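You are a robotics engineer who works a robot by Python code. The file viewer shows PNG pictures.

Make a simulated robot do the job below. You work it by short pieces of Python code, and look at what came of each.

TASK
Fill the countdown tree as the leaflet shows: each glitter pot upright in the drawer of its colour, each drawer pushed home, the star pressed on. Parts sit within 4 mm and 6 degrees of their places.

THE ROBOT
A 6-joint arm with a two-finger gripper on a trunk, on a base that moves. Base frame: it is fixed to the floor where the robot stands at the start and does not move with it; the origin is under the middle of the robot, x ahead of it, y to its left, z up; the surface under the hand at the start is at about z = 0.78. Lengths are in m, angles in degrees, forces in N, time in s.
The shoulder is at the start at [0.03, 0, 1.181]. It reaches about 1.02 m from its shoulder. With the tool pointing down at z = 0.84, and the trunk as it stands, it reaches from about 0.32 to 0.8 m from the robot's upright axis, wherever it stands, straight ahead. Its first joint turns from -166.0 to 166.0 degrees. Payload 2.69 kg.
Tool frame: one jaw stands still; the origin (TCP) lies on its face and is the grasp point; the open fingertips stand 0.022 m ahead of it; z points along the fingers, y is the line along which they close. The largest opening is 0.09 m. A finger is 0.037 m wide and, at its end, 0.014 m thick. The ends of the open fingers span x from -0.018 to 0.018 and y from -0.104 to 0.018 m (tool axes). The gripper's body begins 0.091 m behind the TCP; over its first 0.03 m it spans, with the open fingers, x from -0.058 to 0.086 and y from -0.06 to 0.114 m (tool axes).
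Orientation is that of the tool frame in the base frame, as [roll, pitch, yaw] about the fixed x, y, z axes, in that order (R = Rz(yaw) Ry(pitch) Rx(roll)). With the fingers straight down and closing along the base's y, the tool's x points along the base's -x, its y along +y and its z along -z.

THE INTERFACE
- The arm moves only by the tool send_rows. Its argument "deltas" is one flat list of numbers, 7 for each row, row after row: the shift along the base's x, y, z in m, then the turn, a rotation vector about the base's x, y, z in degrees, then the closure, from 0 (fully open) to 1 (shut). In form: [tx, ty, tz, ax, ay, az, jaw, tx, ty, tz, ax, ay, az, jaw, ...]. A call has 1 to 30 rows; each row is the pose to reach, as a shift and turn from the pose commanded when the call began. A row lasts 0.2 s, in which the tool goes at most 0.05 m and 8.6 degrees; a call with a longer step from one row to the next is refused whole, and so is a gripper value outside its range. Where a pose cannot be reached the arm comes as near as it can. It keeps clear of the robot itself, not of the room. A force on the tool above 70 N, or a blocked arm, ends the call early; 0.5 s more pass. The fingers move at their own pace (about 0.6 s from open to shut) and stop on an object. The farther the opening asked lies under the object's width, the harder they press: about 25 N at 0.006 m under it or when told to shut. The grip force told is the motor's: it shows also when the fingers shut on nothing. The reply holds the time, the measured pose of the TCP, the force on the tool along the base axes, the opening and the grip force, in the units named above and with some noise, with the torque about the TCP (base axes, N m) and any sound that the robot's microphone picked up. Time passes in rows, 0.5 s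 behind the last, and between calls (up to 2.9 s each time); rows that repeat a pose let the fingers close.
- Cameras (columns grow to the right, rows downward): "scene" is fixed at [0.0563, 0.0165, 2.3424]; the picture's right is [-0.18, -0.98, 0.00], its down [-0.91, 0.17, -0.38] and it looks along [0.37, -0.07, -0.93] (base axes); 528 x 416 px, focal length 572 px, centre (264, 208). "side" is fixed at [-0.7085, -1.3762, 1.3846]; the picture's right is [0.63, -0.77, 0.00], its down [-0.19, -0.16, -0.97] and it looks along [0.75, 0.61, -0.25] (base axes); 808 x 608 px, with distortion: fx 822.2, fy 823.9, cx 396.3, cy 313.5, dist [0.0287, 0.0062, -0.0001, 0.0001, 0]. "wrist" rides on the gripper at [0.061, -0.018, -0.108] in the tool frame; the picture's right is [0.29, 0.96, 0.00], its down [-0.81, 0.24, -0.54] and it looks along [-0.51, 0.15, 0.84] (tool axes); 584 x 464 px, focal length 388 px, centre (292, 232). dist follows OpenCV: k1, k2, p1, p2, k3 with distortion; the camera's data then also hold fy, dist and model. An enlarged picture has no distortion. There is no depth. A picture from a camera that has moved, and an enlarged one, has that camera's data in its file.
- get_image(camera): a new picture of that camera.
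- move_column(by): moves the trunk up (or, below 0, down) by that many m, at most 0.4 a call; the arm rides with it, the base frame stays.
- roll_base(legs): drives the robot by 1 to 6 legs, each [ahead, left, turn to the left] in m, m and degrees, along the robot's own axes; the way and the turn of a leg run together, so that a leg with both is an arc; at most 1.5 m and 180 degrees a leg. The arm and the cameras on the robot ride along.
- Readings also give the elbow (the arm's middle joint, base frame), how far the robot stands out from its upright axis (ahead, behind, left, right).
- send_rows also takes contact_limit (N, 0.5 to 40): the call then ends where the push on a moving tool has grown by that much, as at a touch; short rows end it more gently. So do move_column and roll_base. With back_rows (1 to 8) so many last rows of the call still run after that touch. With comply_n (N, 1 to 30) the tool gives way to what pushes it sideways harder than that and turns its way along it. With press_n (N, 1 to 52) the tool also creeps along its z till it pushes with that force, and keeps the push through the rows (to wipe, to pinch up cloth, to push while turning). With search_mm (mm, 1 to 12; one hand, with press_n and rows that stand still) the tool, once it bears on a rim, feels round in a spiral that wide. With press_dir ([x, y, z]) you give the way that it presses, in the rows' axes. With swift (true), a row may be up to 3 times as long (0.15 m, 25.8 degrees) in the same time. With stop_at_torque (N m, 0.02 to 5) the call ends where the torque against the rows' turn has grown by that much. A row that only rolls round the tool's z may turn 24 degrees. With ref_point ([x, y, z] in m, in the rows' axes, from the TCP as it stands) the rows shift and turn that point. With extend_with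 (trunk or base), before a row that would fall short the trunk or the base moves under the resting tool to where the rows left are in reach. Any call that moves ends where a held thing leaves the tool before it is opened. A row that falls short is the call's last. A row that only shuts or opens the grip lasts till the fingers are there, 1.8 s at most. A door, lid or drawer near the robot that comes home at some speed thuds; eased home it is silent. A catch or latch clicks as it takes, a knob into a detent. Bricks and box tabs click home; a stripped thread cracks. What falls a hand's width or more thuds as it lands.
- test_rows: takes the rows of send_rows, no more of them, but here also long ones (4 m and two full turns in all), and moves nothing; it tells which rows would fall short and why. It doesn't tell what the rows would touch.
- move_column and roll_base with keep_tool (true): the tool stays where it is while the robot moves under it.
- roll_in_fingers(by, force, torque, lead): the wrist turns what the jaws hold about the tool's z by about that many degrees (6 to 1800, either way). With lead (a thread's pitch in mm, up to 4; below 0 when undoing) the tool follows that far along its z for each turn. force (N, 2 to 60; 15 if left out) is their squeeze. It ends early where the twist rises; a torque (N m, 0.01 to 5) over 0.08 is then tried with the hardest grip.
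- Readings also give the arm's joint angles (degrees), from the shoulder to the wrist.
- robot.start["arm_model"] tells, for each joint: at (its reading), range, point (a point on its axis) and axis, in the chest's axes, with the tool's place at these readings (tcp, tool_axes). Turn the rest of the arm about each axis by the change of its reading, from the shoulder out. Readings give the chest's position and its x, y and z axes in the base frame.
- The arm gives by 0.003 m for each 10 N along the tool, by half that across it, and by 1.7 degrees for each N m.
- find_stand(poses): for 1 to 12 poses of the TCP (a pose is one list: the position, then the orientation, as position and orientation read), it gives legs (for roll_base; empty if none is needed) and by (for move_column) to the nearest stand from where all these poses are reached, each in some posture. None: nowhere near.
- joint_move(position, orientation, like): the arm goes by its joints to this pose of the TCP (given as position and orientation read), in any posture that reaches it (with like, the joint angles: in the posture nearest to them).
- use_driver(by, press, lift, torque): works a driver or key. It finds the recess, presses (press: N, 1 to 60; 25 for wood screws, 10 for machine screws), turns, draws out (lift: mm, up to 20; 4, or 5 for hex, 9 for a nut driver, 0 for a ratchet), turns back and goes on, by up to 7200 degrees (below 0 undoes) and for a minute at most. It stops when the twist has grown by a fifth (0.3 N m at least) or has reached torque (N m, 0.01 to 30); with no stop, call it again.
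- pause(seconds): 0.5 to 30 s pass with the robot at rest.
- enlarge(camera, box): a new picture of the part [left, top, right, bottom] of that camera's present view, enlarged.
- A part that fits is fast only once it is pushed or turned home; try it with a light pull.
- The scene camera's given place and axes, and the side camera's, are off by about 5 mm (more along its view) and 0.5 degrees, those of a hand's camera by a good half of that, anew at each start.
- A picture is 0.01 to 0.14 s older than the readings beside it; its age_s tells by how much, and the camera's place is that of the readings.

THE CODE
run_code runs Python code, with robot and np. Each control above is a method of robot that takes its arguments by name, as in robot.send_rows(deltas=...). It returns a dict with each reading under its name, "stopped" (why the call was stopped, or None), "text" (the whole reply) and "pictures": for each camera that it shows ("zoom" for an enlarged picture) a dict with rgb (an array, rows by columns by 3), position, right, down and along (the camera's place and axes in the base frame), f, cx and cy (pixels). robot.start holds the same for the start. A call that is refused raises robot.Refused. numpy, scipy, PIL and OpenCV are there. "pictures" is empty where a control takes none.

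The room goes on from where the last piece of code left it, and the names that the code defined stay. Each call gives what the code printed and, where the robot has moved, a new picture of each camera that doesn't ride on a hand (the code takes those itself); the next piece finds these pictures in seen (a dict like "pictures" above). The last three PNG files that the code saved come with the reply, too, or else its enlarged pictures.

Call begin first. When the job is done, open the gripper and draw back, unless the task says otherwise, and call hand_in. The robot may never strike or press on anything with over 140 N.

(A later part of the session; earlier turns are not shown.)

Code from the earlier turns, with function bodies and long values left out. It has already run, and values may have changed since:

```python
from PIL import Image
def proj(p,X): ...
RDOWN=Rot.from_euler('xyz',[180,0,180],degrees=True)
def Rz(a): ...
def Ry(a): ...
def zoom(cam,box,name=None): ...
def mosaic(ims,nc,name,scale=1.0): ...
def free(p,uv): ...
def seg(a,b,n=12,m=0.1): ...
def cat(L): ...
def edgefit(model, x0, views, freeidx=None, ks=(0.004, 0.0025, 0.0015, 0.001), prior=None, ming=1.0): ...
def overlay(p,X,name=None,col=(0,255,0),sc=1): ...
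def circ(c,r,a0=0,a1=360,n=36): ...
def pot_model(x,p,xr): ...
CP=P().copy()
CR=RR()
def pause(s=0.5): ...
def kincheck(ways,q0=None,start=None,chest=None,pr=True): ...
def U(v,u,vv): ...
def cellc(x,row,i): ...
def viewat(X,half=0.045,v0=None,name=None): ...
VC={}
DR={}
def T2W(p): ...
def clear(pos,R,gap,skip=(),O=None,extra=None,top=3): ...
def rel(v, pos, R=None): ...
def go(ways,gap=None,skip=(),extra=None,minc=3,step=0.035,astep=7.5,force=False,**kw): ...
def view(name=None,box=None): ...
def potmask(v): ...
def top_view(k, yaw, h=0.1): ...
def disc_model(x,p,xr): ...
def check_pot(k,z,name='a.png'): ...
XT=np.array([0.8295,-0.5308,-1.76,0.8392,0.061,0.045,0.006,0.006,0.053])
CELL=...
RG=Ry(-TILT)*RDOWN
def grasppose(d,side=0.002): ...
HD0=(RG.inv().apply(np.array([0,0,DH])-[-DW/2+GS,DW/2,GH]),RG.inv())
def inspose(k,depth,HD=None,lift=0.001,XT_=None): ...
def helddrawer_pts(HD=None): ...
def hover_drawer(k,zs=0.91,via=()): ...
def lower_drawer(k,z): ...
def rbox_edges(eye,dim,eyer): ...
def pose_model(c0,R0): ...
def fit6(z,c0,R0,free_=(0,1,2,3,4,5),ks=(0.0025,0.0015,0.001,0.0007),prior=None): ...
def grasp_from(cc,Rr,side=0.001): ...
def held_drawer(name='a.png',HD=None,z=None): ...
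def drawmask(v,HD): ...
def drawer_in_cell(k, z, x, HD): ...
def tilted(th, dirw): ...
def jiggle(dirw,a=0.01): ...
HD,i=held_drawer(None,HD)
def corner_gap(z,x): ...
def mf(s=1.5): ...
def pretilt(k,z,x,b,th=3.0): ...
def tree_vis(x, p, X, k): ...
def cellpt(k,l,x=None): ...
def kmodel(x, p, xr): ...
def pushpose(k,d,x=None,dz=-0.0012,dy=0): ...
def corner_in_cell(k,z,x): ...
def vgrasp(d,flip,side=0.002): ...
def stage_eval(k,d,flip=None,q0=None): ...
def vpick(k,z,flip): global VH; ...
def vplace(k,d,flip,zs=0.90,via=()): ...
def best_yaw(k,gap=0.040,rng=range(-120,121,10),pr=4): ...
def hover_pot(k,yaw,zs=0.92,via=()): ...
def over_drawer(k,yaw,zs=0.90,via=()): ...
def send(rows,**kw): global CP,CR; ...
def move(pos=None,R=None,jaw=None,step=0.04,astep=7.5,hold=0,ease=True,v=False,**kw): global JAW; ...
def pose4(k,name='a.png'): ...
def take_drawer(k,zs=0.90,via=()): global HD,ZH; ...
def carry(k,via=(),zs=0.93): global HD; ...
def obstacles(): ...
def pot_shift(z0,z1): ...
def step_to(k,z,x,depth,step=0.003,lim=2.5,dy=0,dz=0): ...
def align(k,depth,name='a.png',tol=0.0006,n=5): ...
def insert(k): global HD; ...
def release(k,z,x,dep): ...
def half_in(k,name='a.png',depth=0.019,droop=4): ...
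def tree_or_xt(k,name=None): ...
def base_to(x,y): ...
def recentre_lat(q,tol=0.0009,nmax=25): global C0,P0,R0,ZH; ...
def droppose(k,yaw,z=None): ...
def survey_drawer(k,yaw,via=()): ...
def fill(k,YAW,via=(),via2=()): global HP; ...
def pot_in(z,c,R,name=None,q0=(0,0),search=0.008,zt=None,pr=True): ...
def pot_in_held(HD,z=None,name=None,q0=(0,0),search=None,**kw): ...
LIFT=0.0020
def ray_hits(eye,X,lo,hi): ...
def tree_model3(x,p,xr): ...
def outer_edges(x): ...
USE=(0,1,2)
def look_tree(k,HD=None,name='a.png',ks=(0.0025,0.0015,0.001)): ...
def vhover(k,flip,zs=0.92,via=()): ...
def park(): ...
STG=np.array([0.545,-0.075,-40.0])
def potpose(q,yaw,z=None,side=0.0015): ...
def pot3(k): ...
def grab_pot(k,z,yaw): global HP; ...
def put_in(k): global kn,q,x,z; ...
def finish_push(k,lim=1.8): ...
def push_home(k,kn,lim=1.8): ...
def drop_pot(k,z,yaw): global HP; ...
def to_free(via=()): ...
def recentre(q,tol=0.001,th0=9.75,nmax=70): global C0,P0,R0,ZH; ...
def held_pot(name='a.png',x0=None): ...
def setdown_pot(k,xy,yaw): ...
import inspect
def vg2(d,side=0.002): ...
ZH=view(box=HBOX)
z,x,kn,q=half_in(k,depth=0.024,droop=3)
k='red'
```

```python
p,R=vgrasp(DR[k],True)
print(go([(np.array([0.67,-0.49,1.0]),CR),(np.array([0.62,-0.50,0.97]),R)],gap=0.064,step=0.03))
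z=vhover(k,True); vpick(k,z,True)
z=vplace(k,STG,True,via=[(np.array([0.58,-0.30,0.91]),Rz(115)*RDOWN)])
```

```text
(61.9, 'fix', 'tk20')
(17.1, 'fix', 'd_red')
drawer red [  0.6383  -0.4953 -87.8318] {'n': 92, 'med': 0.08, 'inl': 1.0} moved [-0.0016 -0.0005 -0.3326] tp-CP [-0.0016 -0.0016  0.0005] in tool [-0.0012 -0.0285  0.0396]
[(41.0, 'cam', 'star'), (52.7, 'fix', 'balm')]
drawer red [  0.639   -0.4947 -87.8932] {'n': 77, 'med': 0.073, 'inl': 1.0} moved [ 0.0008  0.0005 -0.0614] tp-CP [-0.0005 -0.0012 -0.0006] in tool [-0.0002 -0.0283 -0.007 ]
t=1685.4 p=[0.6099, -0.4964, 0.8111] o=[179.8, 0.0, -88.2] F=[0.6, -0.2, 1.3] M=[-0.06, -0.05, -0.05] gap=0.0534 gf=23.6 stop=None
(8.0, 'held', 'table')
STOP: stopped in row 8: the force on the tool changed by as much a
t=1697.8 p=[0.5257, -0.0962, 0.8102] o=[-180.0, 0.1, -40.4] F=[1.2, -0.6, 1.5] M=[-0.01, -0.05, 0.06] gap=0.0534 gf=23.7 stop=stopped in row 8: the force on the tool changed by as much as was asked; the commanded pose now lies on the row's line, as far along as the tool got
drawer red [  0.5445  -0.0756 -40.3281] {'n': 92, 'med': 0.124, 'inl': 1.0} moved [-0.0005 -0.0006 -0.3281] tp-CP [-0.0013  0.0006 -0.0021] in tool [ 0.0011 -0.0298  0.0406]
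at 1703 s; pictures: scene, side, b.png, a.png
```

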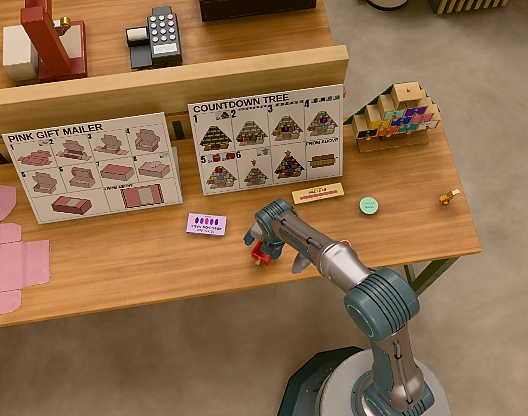

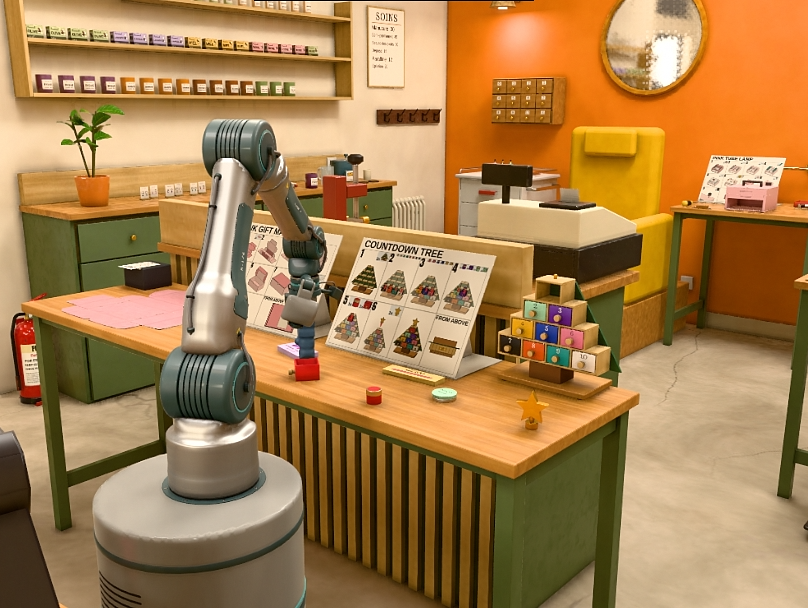

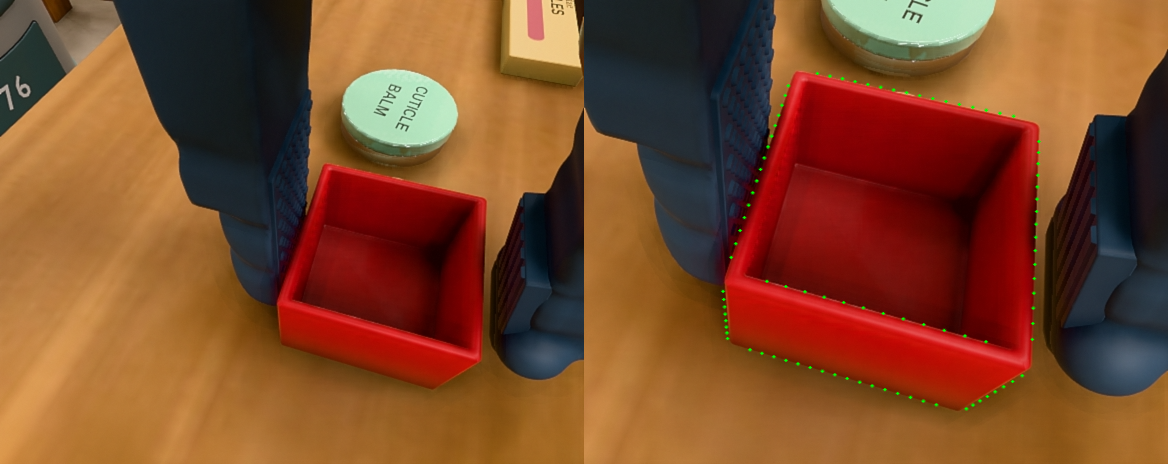

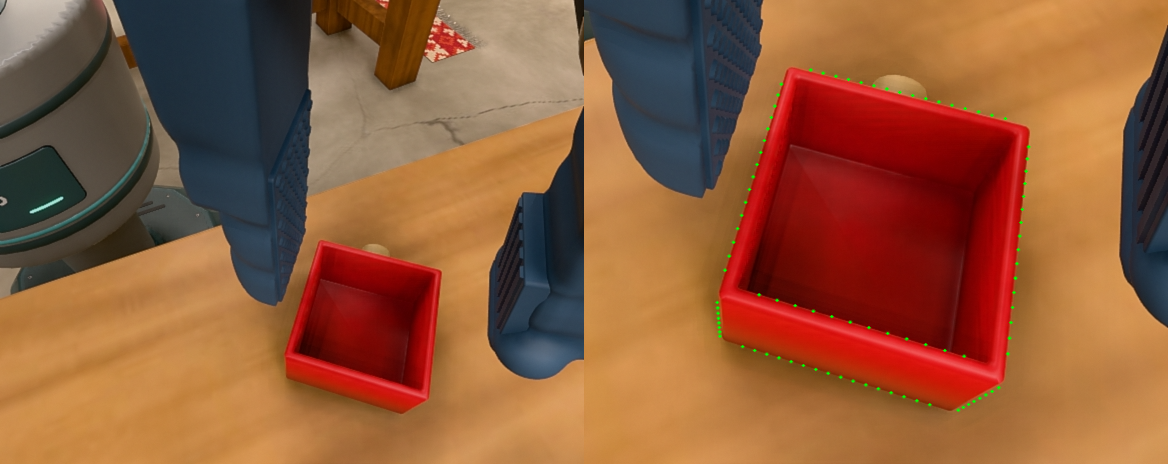

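```python
YAW=DR[k][2]
off=fill(k,YAW,via=[(np.array([0.54,-0.20,0.92]),Rz(60)*RDOWN)])
```

```text
0 (76.1, 'mov', 'balm')
(14.1, 'fix', 'p_red')
pot red [ 0.5194 -0.3012] {'n': 80, 'med': 0.097, 'inl': 1.0} moved [-0.0007  0.0038] tp-CP [-0.0014  0.0005 -0.0004] in tool [-0.0008 -0.0141  0.0356]
pot red [ 0.5194 -0.3016] {'n': 80, 'med': 0.218, 'inl': 0.99} moved [ 0.     -0.0005] tp-CP [-0.0004  0.0004 -0.0007] in tool [ 0.0009 -0.0182  0.0016]
   free-height fit in tool [ 0.0001 -0.0182  0.0031] {'n': 81, 'med': 0.096, 'inl': 1.0}
pot red [ 0.5188 -0.3018] {'n': 77, 'med': 0.135, 'inl': 1.0} moved [-0.0007 -0.0002] tp-CP [-0.0006  0.0007  0.0002] in tool [ 0.0013 -0.0172  0.0012]
   free-height fit in tool [ 0.0008 -0.0173  0.002 ] {'n': 79, 'med': 0.086, 'inl': 1.0}
t=1719.8 p=[0.52, -0.285, 0.8105] o=[179.8, -0.5, 179.8] F=[0.1, 0.3, 0.5] M=[0.0, -0.01, -0.02] gap=0.0316 gf=13.7 stop=None
held pot [ 0.0002 -0.0153  0.0018  0.6807 -0.0068] {'n': 71, 'med': 0.086, 'inl': 1.0}
(13.9, 'held', 'd_red')
drawer red [  0.5464  -0.0762 -40.3281] {'n': 50, 'med': 0.122, 'inl': 1.0} moved [ 0.0019 -0.0006  0.    ] tp-CP [-0.0006  0.0011  0.0002] in tool [-0.0032 -0.0167  0.0455]
held pot [ 0.0003 -0.0152  0.0015  0.665  -0.0923] {'n': 71, 'med': 0.059, 'inl': 1.0}
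drawer red [  0.5461  -0.0753 -40.3281] {'n': 40, 'med': 0.088, 'inl': 0.9} moved [-0.0003  0.0009  0.    ] tp-CP [-0.0012  0.0014 -0.0014] in tool [ 0.0002 -0.0162  0.0217]
t=1730.4 p=[0.5576, -0.0624, 0.8401] o=[-180.0, -0.4, 139.7] F=[0.3, -0.1, 0.5] M=[0.0, -0.03, -0.03] gap=0.0336 gf=0.1 stop=None
drawer red [  0.5496  -0.0723 -39.8089] {'n': 64, 'med': 0.099, 'inl': 1.0} moved [0.0035 0.003  0.5192] tp-CP [-0.0001  0.0009  0.0005] in tool [ 0.0135 -0.0304  0.065 ]
pot in drawer red offset mm [-0.4  1. ] {'n': 72, 'med': 0.064, 'inl': 0.96}
at 1734 s; pictures: scene, side, b.png, a.png
```

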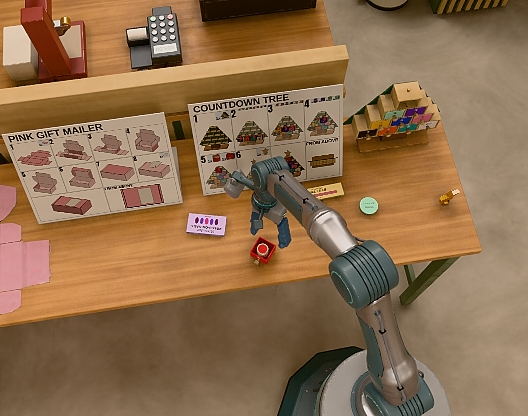

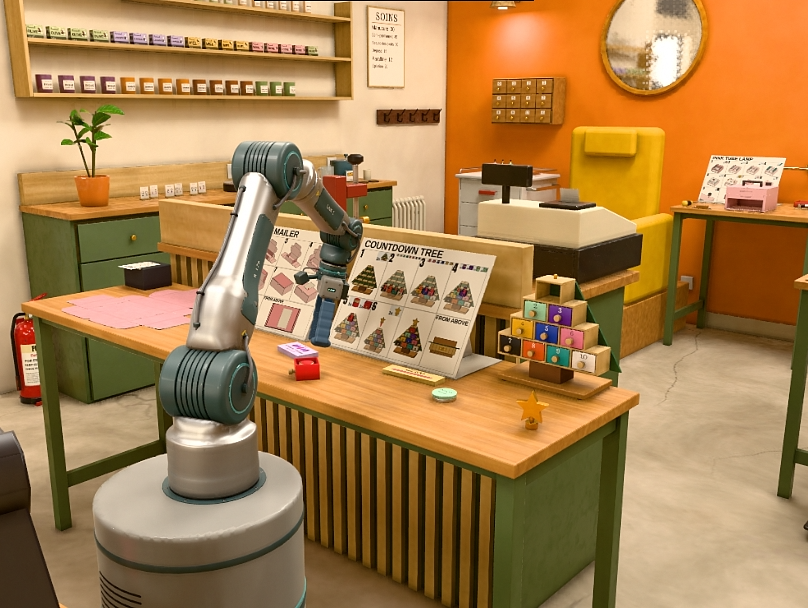

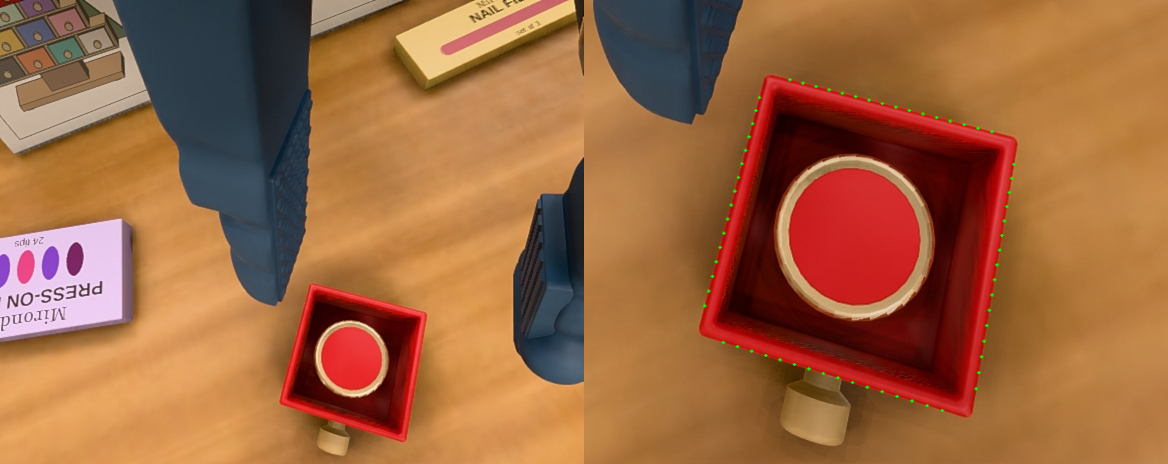

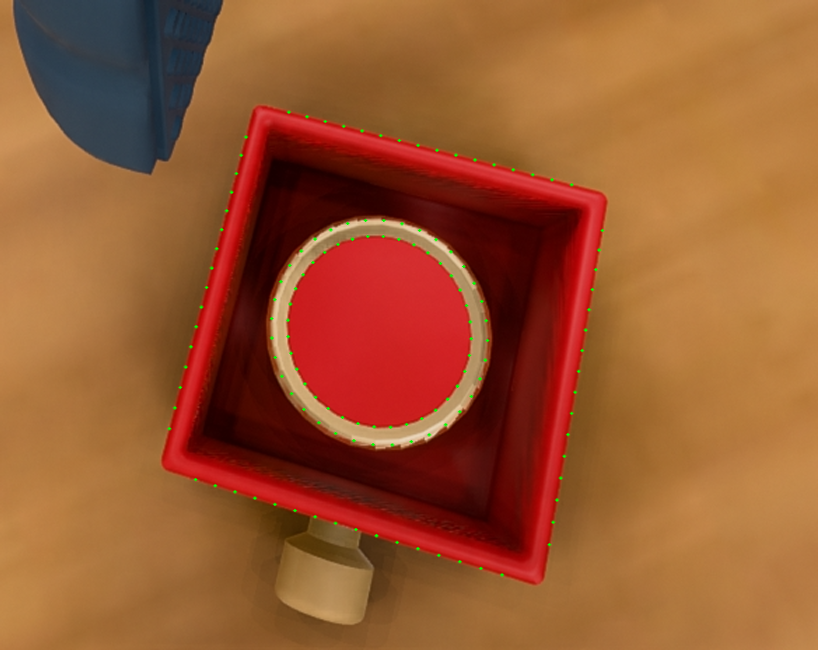

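```python
ok,_=kincheck([(np.array([0.66,-0.30,0.96]),Rz(-12)*RG),(np.array([0.70,-0.57,0.95]),RG),inspose(k,-0.05,HD0,LIFT),inspose(k,0.022,HD0,LIFT),pushpose(k,-0.01),(cellpt(k,[-0.07,0.03,0.06]),Rz(XT[2])*Ry(-12)*RDOWN)])
assert ok
q=take_drawer(k); q=pot_in_held(HD,z=ZH,q0=off,name='c.png')
to_free(via=[(np.array([0.66,-0.30,0.96]),Rz(-12)*RG)])
q=pot_in_held(HD,q0=q)
if np.linalg.norm(q)>0.0014: q=recentre(q)
```

```text
kin [ 0.66 -0.3   0.96] [ -4.  10.   0. 111. -16.  31.  28.] min j6 31 margin 36 err 0.0000 
   kin [ 0.7  -0.57  0.95] [ 28.  24.   0.  93.  22.  38. -43.] min j6 29 margin 36 err 0.0000 
   kin [ 0.73  -0.501  1.007] [ 20.  21.   0.  88.  13.  43. -26.] min j6 39 margin 55 err 0.0000 
   kin [ 0.802 -0.503  1.007] [ 18.  32.   0.  71.  11.  48. -21.] min j6 44 margin 62 err 0.0000 
   kin [ 0.793 -0.535  0.998] [ 21.  32.   0.  72.  13.  48. -26.] min j6 48 margin 67 err 0.0000 
   kin [ 0.761 -0.499  1.053] [ 17.  37.   0.  52.   3.  80. -16.] min j6 54 margin 35 err 0.0000 
(8.3, 'fix', 'd_red')
drawer red shift [ 0.3  0.  -0.4] -0.07 {'n': 110, 'med': 0.105, 'inl': 0.99} tool vs grasp mm [-2.3  3.9 41.9] [0.1  0.09 0.03]
[(65.5, 'fix', 'presson'), (85.0, 'hous', 'presson')]
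drawer red shift [ 1.3  0.8 -0.2] -0.38 {'n': 84, 'med': 0.057, 'inl': 0.99} tool vs grasp mm [1.8 1.  0.4] [0.09 0.1  0.29]
drawer red shift [ 0.8 -1.3  0.5] -0.41 {'n': 81, 'med': 0.048, 'inl': 1.0} tool vs grasp mm [ 0.1  0.5 -0.1] [0.09 0.17 0.29]
t=1745.8 p=[0.5482, -0.0364, 0.8122] o=[-180.0, 30.0, 140.1] F=[-0.2, -0.6, 1.5] M=[-0.09, -0.04, 0.01] gap=0.0536 gf=24.1 stop=None
held drawer: off nominal mm [ 0.12  0.6  -0.13] deg [-0.01  0.24 -0.74] {'n': 69, 'med': 0.062, 'inl': 1.0}
  pot offset (back,left) mm [-0.21  0.57] r 12.96 n 72 inl 1.00
  pot offset (back,left) mm [-0.21  0.57] r 12.96 n 72 inl 1.00
   kin [ 0.549 -0.036  0.94 ] [-44.  18.   0. 103. -35.  60. 102.] min j6 49 margin 38 err 0.0000 
   kin [ 0.66 -0.3   0.96] [ -4.  11.   0. 111. -16.  31.  28.] min j6 31 margin 34 err 0.0000 
   kin [ 0.7  -0.57  0.95] [ 28.  24.   0.  93.  22.  38. -42.] min j6 29 margin 36 err 0.0000 
(29.7, 'held', 'table')
  pot offset (back,left) mm [-0.3   0.52] r 12.92 n 72 inl 1.00
at 1766 s; pictures: scene, side, b.png, a.png, c.png
```

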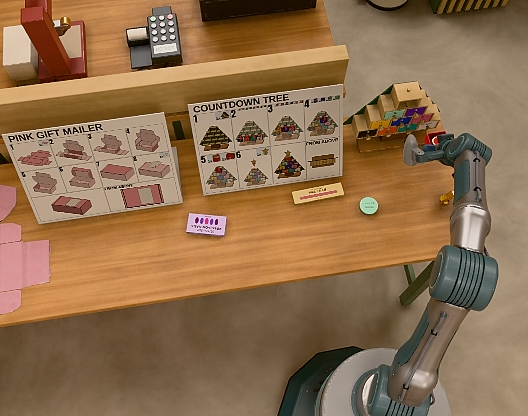

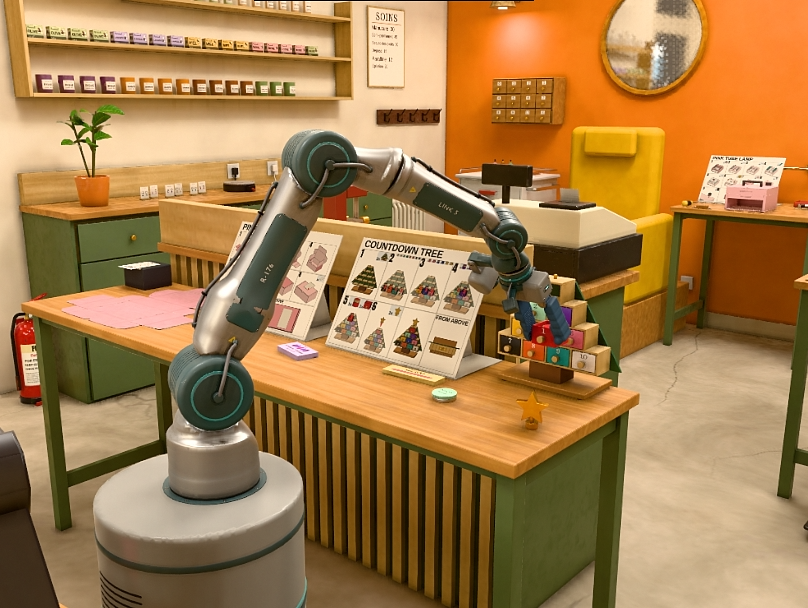

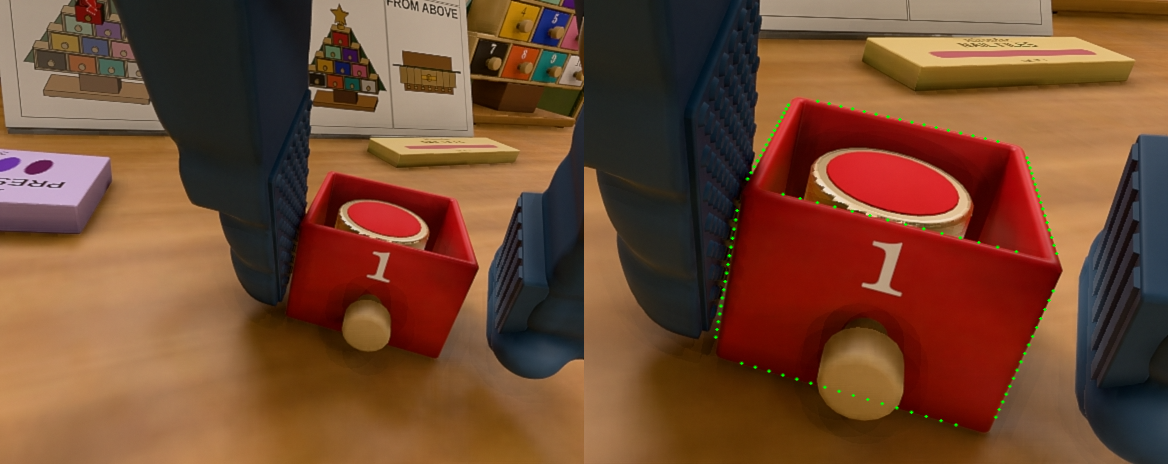

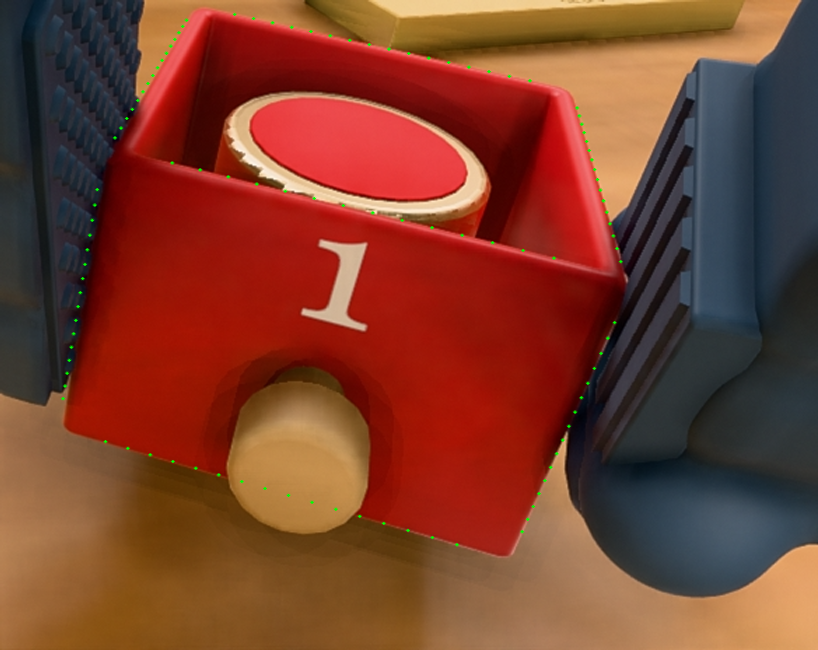

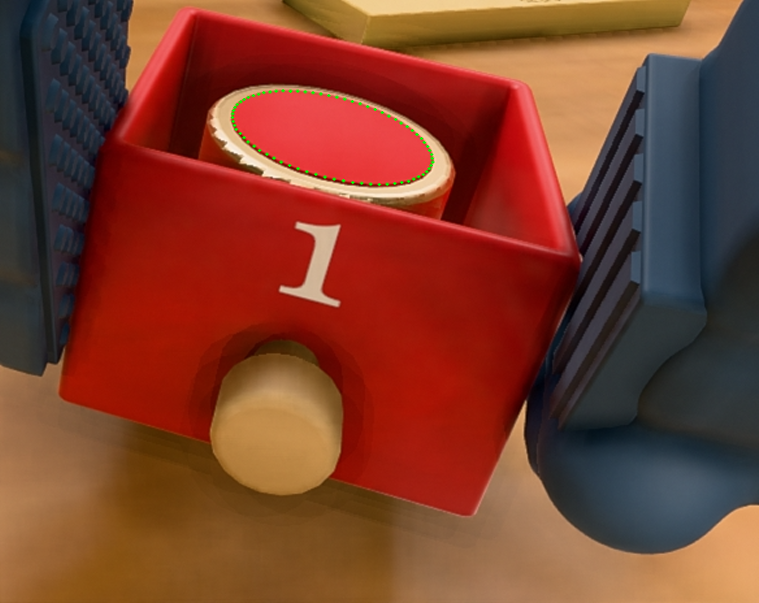

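```python
q=carry(k)
p,R=inspose(k,-0.007,HD,LIFT)
print(go([(p+Rz(XT[2]).apply([-0.025,0,0.004]),R),(p,R)],extra=helddrawer_pts(HD),step=0.008,astep=2,minc=2))
z,x,inf=look_tree(k,HD); b,a=drawer_in_cell(k,z,x,HD)
print(USE)
```

```text
kin [ 0.7   -0.57   1.027] [ 28.  21.   0.  85.  18.  47. -36.] min j6 39 margin 55 err 0.0000 
   kin [ 0.729 -0.502  1.027] [ 20.  21.   0.  86.  13.  45. -26.] min j6 45 margin 61 err 0.0000 
(50.0, 'held', 'tree3')
  pot offset (back,left) mm [-0.33  0.52] r 12.91 n 72 inl 1.00
(7.0, 'held', 'tree3')
tree vs XT mm [ 1.1 -0.3  0.2] yaw 0.04 {'n': 163, 'med': 0.034, 'inl': 0.98} tp-CP [ 1.6  0.1 -1.2]
  back face in cell mm [-6.51  0.21 -0.41] deg [-0.07  0.03 -0.19]
(0, 1, 2)
at 1774 s; pictures: scene, side, a.png
```

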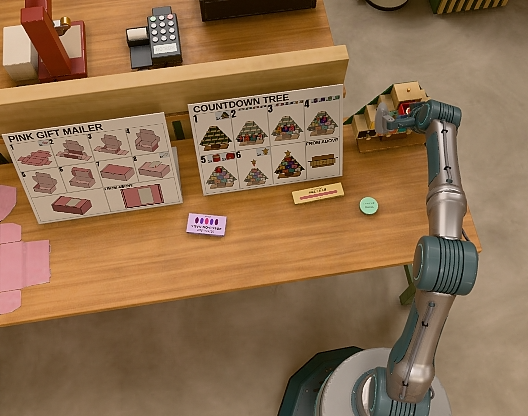

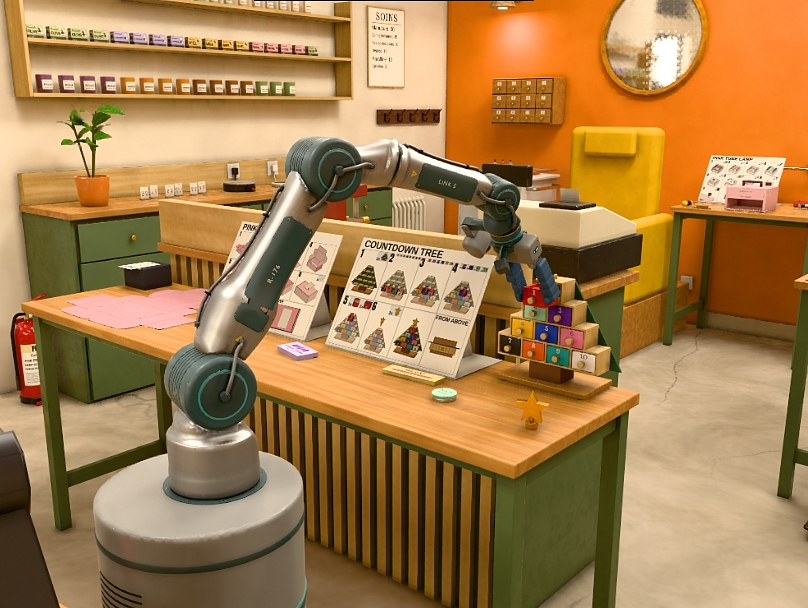

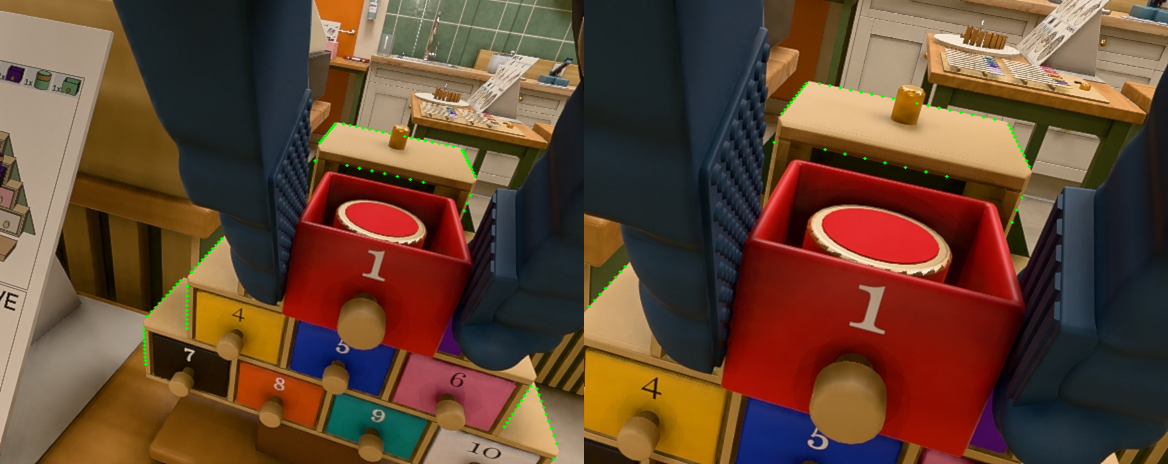

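```python
def look_tree(k,HD=None,name='a.png',ks=None):
    pause(); v=view(); r,i=CELL[k]
    z=viewat(T2W([0.0,cellc(XT,r,i),XT[3]+r*XT[5]+(0.045 if r<3 else 0.02)]),0.065,v)
    if HD is not None: drawmask(v,HD); drawmask(z,HD)
    C=[]
    for d,ks in (((0,0,0),(0.0025,0.0015,0.001)),((0,0,0),(0.0012,0.001,0.0008)),((0,0.0013,0),(0.0012,0.001,0.0008)),((0,-0.0013,0),(0.0012,0.001,0.0008)),((0.0012,0,0.0008),(0.0012,0.001,0.0008)),((-0.0012,0,-0.0008),(0.0012,0.001,0.0008))):
        VC.clear(); x0=XT.copy(); x0[[0,1,3]]+=d
        x,inf=edgefit(tree_model3,x0,[v,z],freeidx=[0,1,2,3],ks=ks,prior=lambda y:np.r_[(y-XT)[[0,1,3]]*1000*0.12,np.full(6,(y-XT)[2]*0.7)])
        C.append((inf['med']+(1-inf['inl'])*0.5+np.linalg.norm((x-XT)[[0,1,3]])*10,x,inf))
    _,x,inf=min(C,key=lambda t:t[0])
    print('tree vs XT mm',((x-XT)[[0,1,3]]*1000).round(1),'yaw %.2f'%(x-XT)[2],inf,'tp-CP',((z['tp']-CP)*1000).round(1))
    if name: mosaic([overlay(q,tree_model3(x,q,x)[0][free(q,proj(q,tree_model3(x,q,x)[0]))])[::-1,::-1] for q in (v,z)],2,name)
    return z,x,inf
z,x,b,a=align(k,-0.004)
r=step_to(k,z,x,0.008,step=0.002,lim=2.0)
z,x,inf=look_tree(k,HD); b,a=drawer_in_cell(k,z,x,HD); mf(); corner_gap(z,x)
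```

```text
tree vs XT mm [ 1.  -0.4  0.2] yaw 0.05 {'n': 162, 'med': 0.028, 'inl': 0.99} tp-CP [ 1.5 -0.  -1.2]
  back face in cell mm [-6.56  0.2  -0.4 ] deg [-0.06  0.03 -0.2 ]
tree vs XT mm [0.1 0.3 0.6] yaw 0.12 {'n': 161, 'med': 0.062, 'inl': 0.99} tp-CP [ 0.4  0.5 -0.9]
  back face in cell mm [-4.26  0.13  0.87] deg [-0.01  0.04 -0.25]
tree vs XT mm [0.6 0.6 1. ] yaw 0.09 {'n': 169, 'med': 0.067, 'inl': 0.99} tp-CP [ 0.5 -0.1 -0.3]
  back face in cell mm [ 7.66 -0.49  1.07] deg [ 0.12  0.12 -0.16]
  mean force [0.09, -0.21, -0.62]
  finger corner to face mm -16.3
at 1780 s; pictures: scene, side, a.png
```

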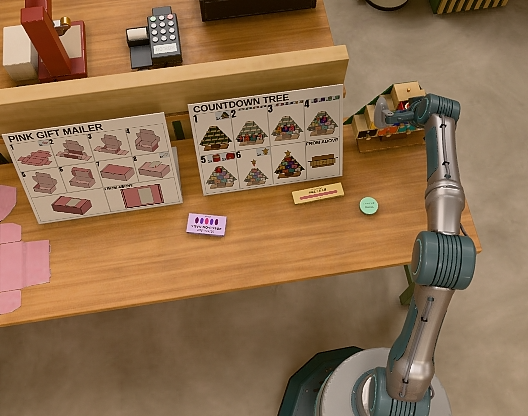

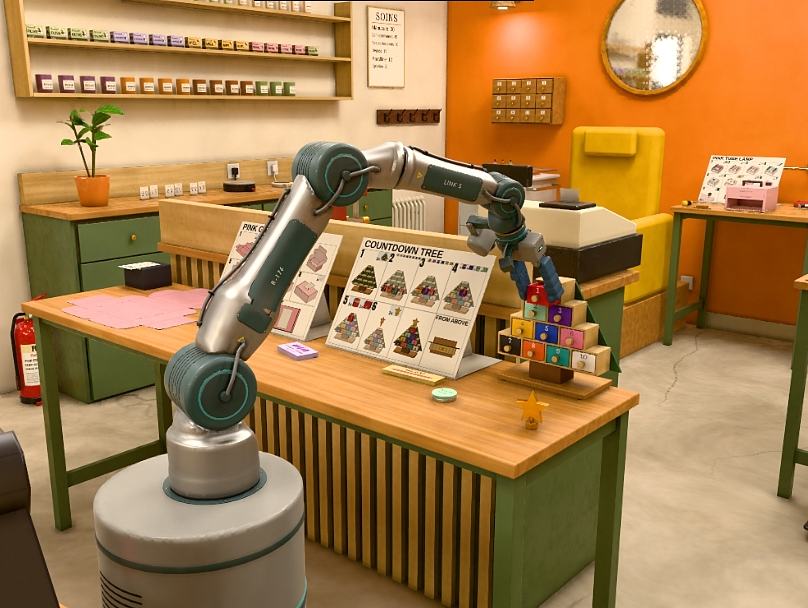

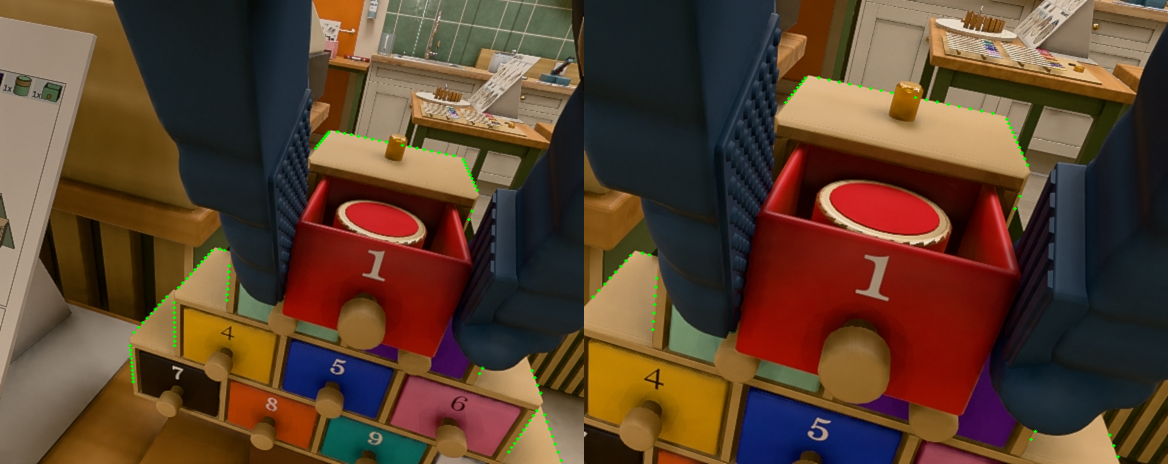

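```python
PEGV=[(viewat(T2W([0.026,0,1.024]),0.016),x.copy())]
Image.fromarray(PEGV[0][0]['rgb'][::-1,::-1]).save('c.png')
dep=0.021; print(clear(*inspose(k,dep,HD,LIFT),0.061,top=3))
z,x,kn,q=release(k,z,x,dep)
```

```text
[(3.1, 'fix', 'tree3'), (9.2, 'mov', 'tree3'), (21.8, 'fix', 'tree2')]
tree vs XT mm [0.1 1.1 0.2] yaw 0.09 {'n': 166, 'med': 0.071, 'inl': 0.98} tp-CP [ 0.1  0.6 -1.3]
  back face in cell mm [21.15  0.63  0.7 ] deg [ 0.07  0.19 -0.07]
  finger corner to face mm -2.9
  mean force [-0.1, -0.14, -0.51]
(40.0, 'fix', 'tk30')
tree vs XT mm [-0.2  0.1  0. ] yaw -0.01 {'n': 198, 'med': 0.084, 'inl': 0.88} tp-CP [ 0.1  0.  -1.2]
  half in: knob face mm [-49.8  -1.6  -0.2] deg [-0.1 -0.2  1.5] {'n': 83, 'med': 0.117, 'inl': 0.88}
  pot offset mm [0.7 0.7] {'n': 43, 'med': 0.094, 'inl': 0.95}
at 1793 s; pictures: scene, side, c.png, b.png, a.png
```

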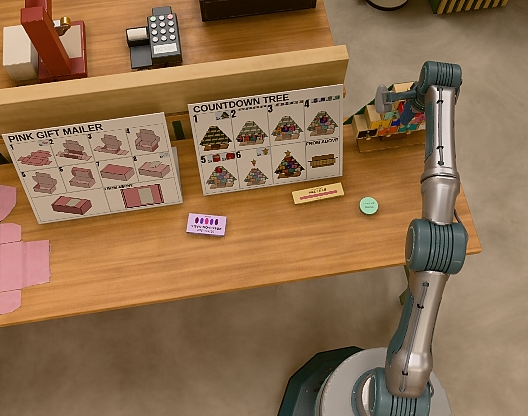

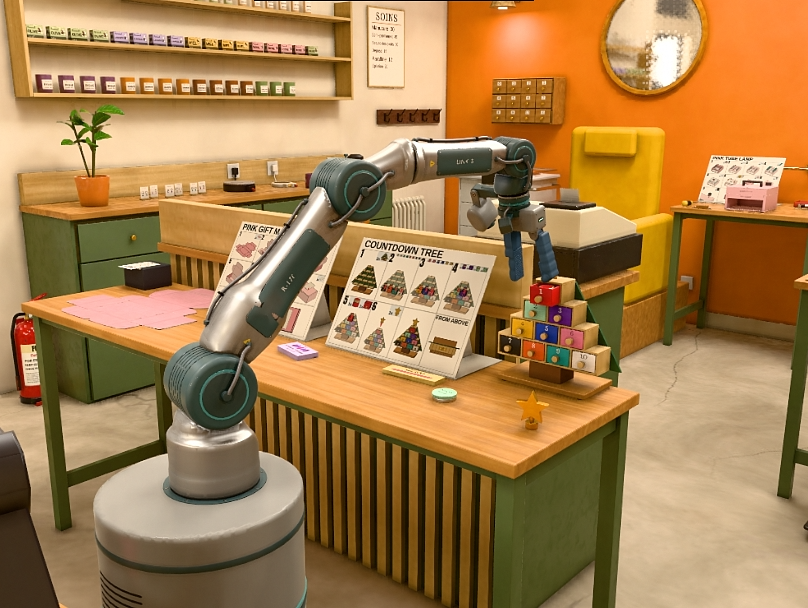

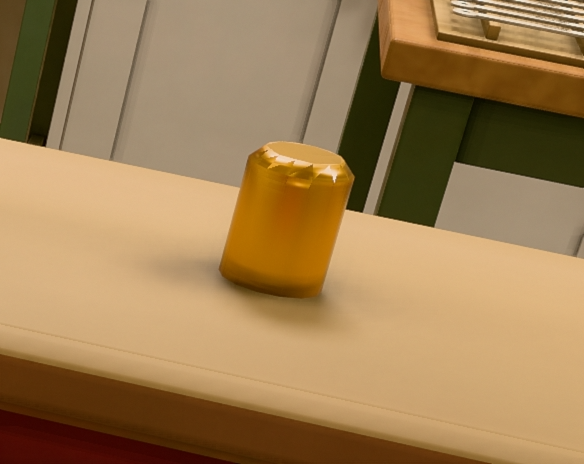

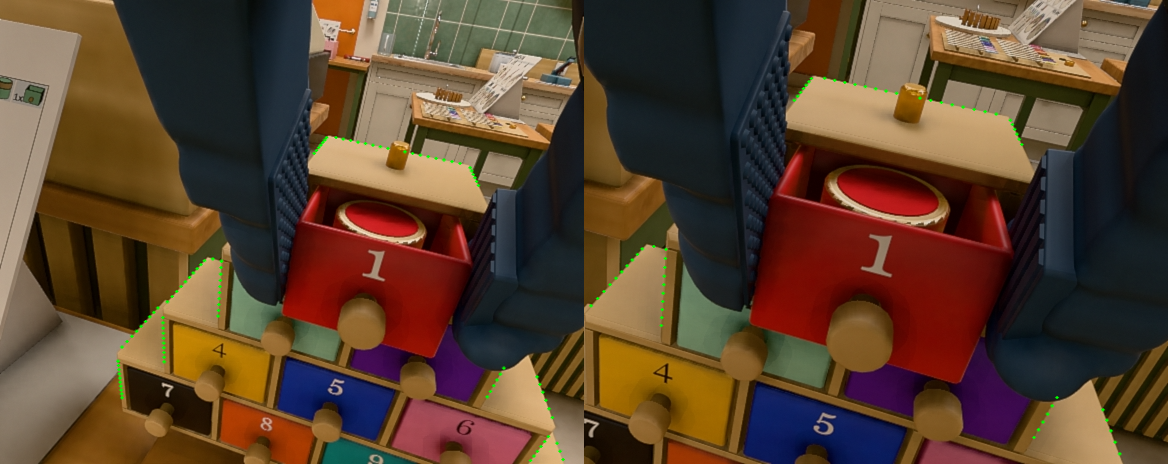

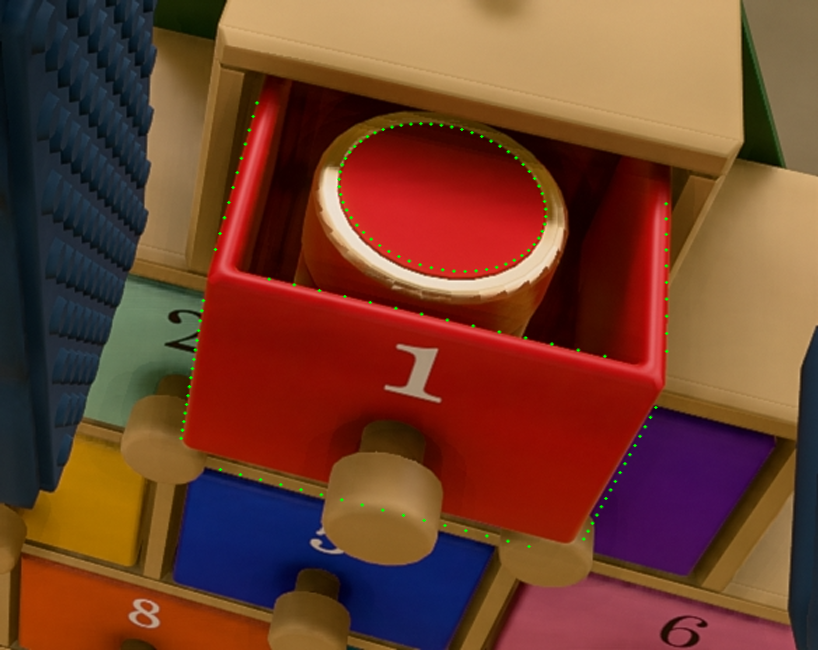

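```python
PEGV.append((viewat(T2W([0.026,0,1.024]),0.016),x.copy()))
kn[0]=-0.0485
push_home(k,kn,lim=1.5)
```

```text
(45.2, 'fix', 'tk30')
tree vs XT mm [-0.3 -0.4  1.8] yaw 0.25 {'n': 129, 'med': 0.074, 'inl': 0.99} tp-CP [-0.5 -0.9  1.4]
  corner vs knob axis mm [-60.8  -0.2  -4.5]
tree vs XT mm [-0.1 -1.2  0.4] yaw 0.12 {'n': 144, 'med': 0.081, 'inl': 0.99} tp-CP [-0.5 -1.2 -1.4]
  corner vs knob axis mm [-32.7   0.5   0. ]
tree vs XT mm [ 0.3  0.6 -0. ] yaw 0.33 {'n': 149, 'med': 0.074, 'inl': 0.99} tp-CP [ 0.3 -0.1 -1.2]
  corner vs knob axis mm [-17.7  -0.5   1.2]
STOP: stopped in row 13: the force on the tool changed by as much 
t=1808.5 p=[0.788, -0.5344, 1.0008] o=[179.9, 29.6, 178.5] F=[-2.1, 0.3, -1.1] M=[0.03, 0.04, 0.03] gap=0.0139 gf=0.1 stop=stopped in row 13: the force on the tool changed by as much as was asked; the commanded pose now lies on the row's line, as far along as the tool got
tree vs XT mm [-0.6 -0.1  0.3] yaw 0.29 {'n': 147, 'med': 0.065, 'inl': 0.99} tp-CP [ 0.  -0.1  0. ]
  corner vs knob axis mm [-14.1  -0.3   1.3]
  mean force [-0.63, 0.18, -0.22]
tree vs XT mm [-1.1  1.  -0.5] yaw -0.07 {'n': 239, 'med': 0.093, 'inl': 0.95} tp-CP [ 0.5  1.2 -1.5]
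felt the back: True
at 1815 s; pictures: scene, side, a.png
```

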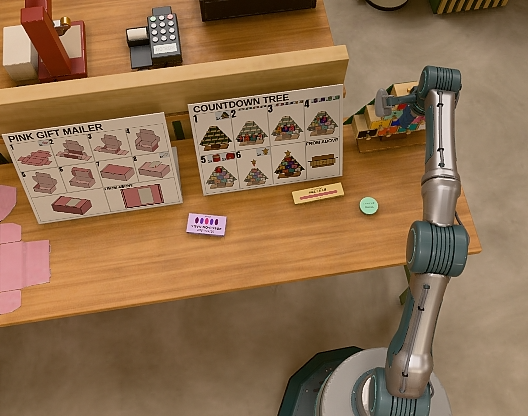

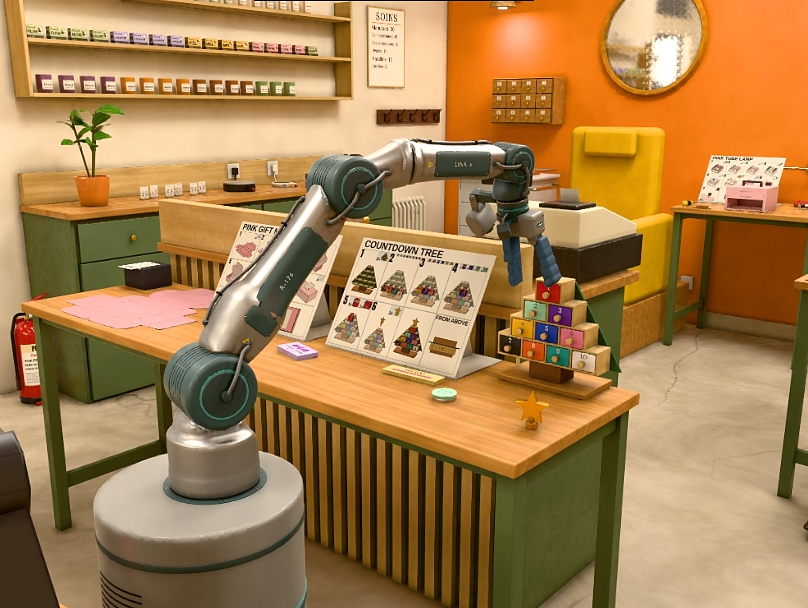

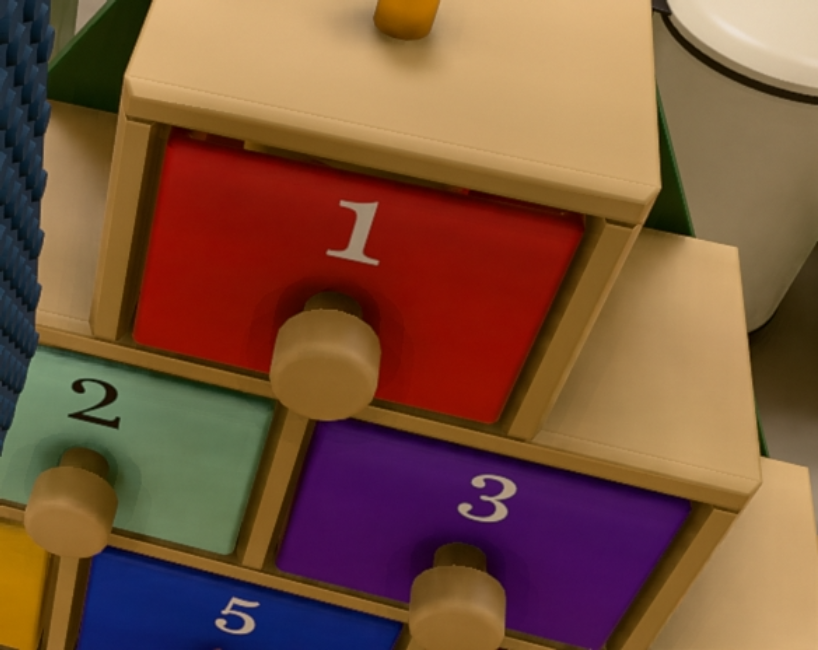

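```python
z,x,inf=look_tree(k,None,name=None)
PEGV.append((viewat(T2W([0.026,0,1.024]),0.016),x.copy()))
mosaic([p_[0]['rgb'][::-1,::-1] for p_ in PEGV],3,'a.png')
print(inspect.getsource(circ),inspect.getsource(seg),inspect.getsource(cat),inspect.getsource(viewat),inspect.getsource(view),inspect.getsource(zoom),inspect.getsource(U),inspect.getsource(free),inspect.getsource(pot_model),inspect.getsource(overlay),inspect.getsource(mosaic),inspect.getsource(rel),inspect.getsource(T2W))
zoom('side',[505,380,565,440],'b.png')
zoom('side',[355,310,475,370],'c.png')
```

```text
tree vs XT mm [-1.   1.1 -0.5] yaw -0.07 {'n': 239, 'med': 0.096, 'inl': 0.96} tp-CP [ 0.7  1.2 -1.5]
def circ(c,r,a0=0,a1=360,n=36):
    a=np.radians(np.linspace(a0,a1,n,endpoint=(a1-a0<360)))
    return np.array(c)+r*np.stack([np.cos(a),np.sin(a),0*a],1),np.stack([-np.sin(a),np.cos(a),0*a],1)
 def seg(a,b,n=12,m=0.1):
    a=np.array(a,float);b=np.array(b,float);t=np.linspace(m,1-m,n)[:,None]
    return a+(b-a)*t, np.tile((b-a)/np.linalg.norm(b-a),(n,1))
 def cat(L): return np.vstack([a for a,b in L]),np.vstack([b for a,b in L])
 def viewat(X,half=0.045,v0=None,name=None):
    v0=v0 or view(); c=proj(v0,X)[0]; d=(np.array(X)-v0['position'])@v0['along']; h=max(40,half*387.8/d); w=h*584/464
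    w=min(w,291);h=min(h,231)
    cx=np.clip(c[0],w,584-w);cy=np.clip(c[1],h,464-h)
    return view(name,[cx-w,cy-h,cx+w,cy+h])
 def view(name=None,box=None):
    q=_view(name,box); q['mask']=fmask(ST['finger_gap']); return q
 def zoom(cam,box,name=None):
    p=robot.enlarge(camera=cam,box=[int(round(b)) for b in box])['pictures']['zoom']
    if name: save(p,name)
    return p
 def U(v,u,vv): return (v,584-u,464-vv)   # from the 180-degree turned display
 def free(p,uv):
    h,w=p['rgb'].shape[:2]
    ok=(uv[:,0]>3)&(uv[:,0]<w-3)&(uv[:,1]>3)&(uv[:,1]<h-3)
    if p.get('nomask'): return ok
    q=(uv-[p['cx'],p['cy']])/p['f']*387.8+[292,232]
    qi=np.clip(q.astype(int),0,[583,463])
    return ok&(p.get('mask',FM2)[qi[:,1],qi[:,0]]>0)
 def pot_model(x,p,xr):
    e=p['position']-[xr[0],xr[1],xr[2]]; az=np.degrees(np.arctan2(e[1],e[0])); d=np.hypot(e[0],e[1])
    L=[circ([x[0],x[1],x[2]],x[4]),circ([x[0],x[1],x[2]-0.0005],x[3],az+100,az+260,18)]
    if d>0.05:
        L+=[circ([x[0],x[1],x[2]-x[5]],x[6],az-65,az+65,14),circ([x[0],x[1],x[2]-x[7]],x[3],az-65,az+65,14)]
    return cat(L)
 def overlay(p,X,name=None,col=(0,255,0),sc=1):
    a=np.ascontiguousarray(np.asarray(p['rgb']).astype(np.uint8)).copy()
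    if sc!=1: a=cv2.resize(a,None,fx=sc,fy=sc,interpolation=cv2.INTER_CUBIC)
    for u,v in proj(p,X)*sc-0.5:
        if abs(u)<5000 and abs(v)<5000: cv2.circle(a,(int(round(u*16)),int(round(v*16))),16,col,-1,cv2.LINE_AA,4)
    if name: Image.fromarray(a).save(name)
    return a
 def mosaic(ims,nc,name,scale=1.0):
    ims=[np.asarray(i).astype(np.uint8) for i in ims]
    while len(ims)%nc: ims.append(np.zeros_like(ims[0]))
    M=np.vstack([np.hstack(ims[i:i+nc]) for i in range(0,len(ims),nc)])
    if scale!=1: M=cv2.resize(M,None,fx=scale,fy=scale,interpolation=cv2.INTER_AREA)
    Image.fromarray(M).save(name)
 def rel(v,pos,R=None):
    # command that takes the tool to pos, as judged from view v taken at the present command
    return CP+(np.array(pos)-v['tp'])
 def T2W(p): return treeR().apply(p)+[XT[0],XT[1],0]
at 1816 s; pictures: scene, side, a.png, b.png, c.png
```

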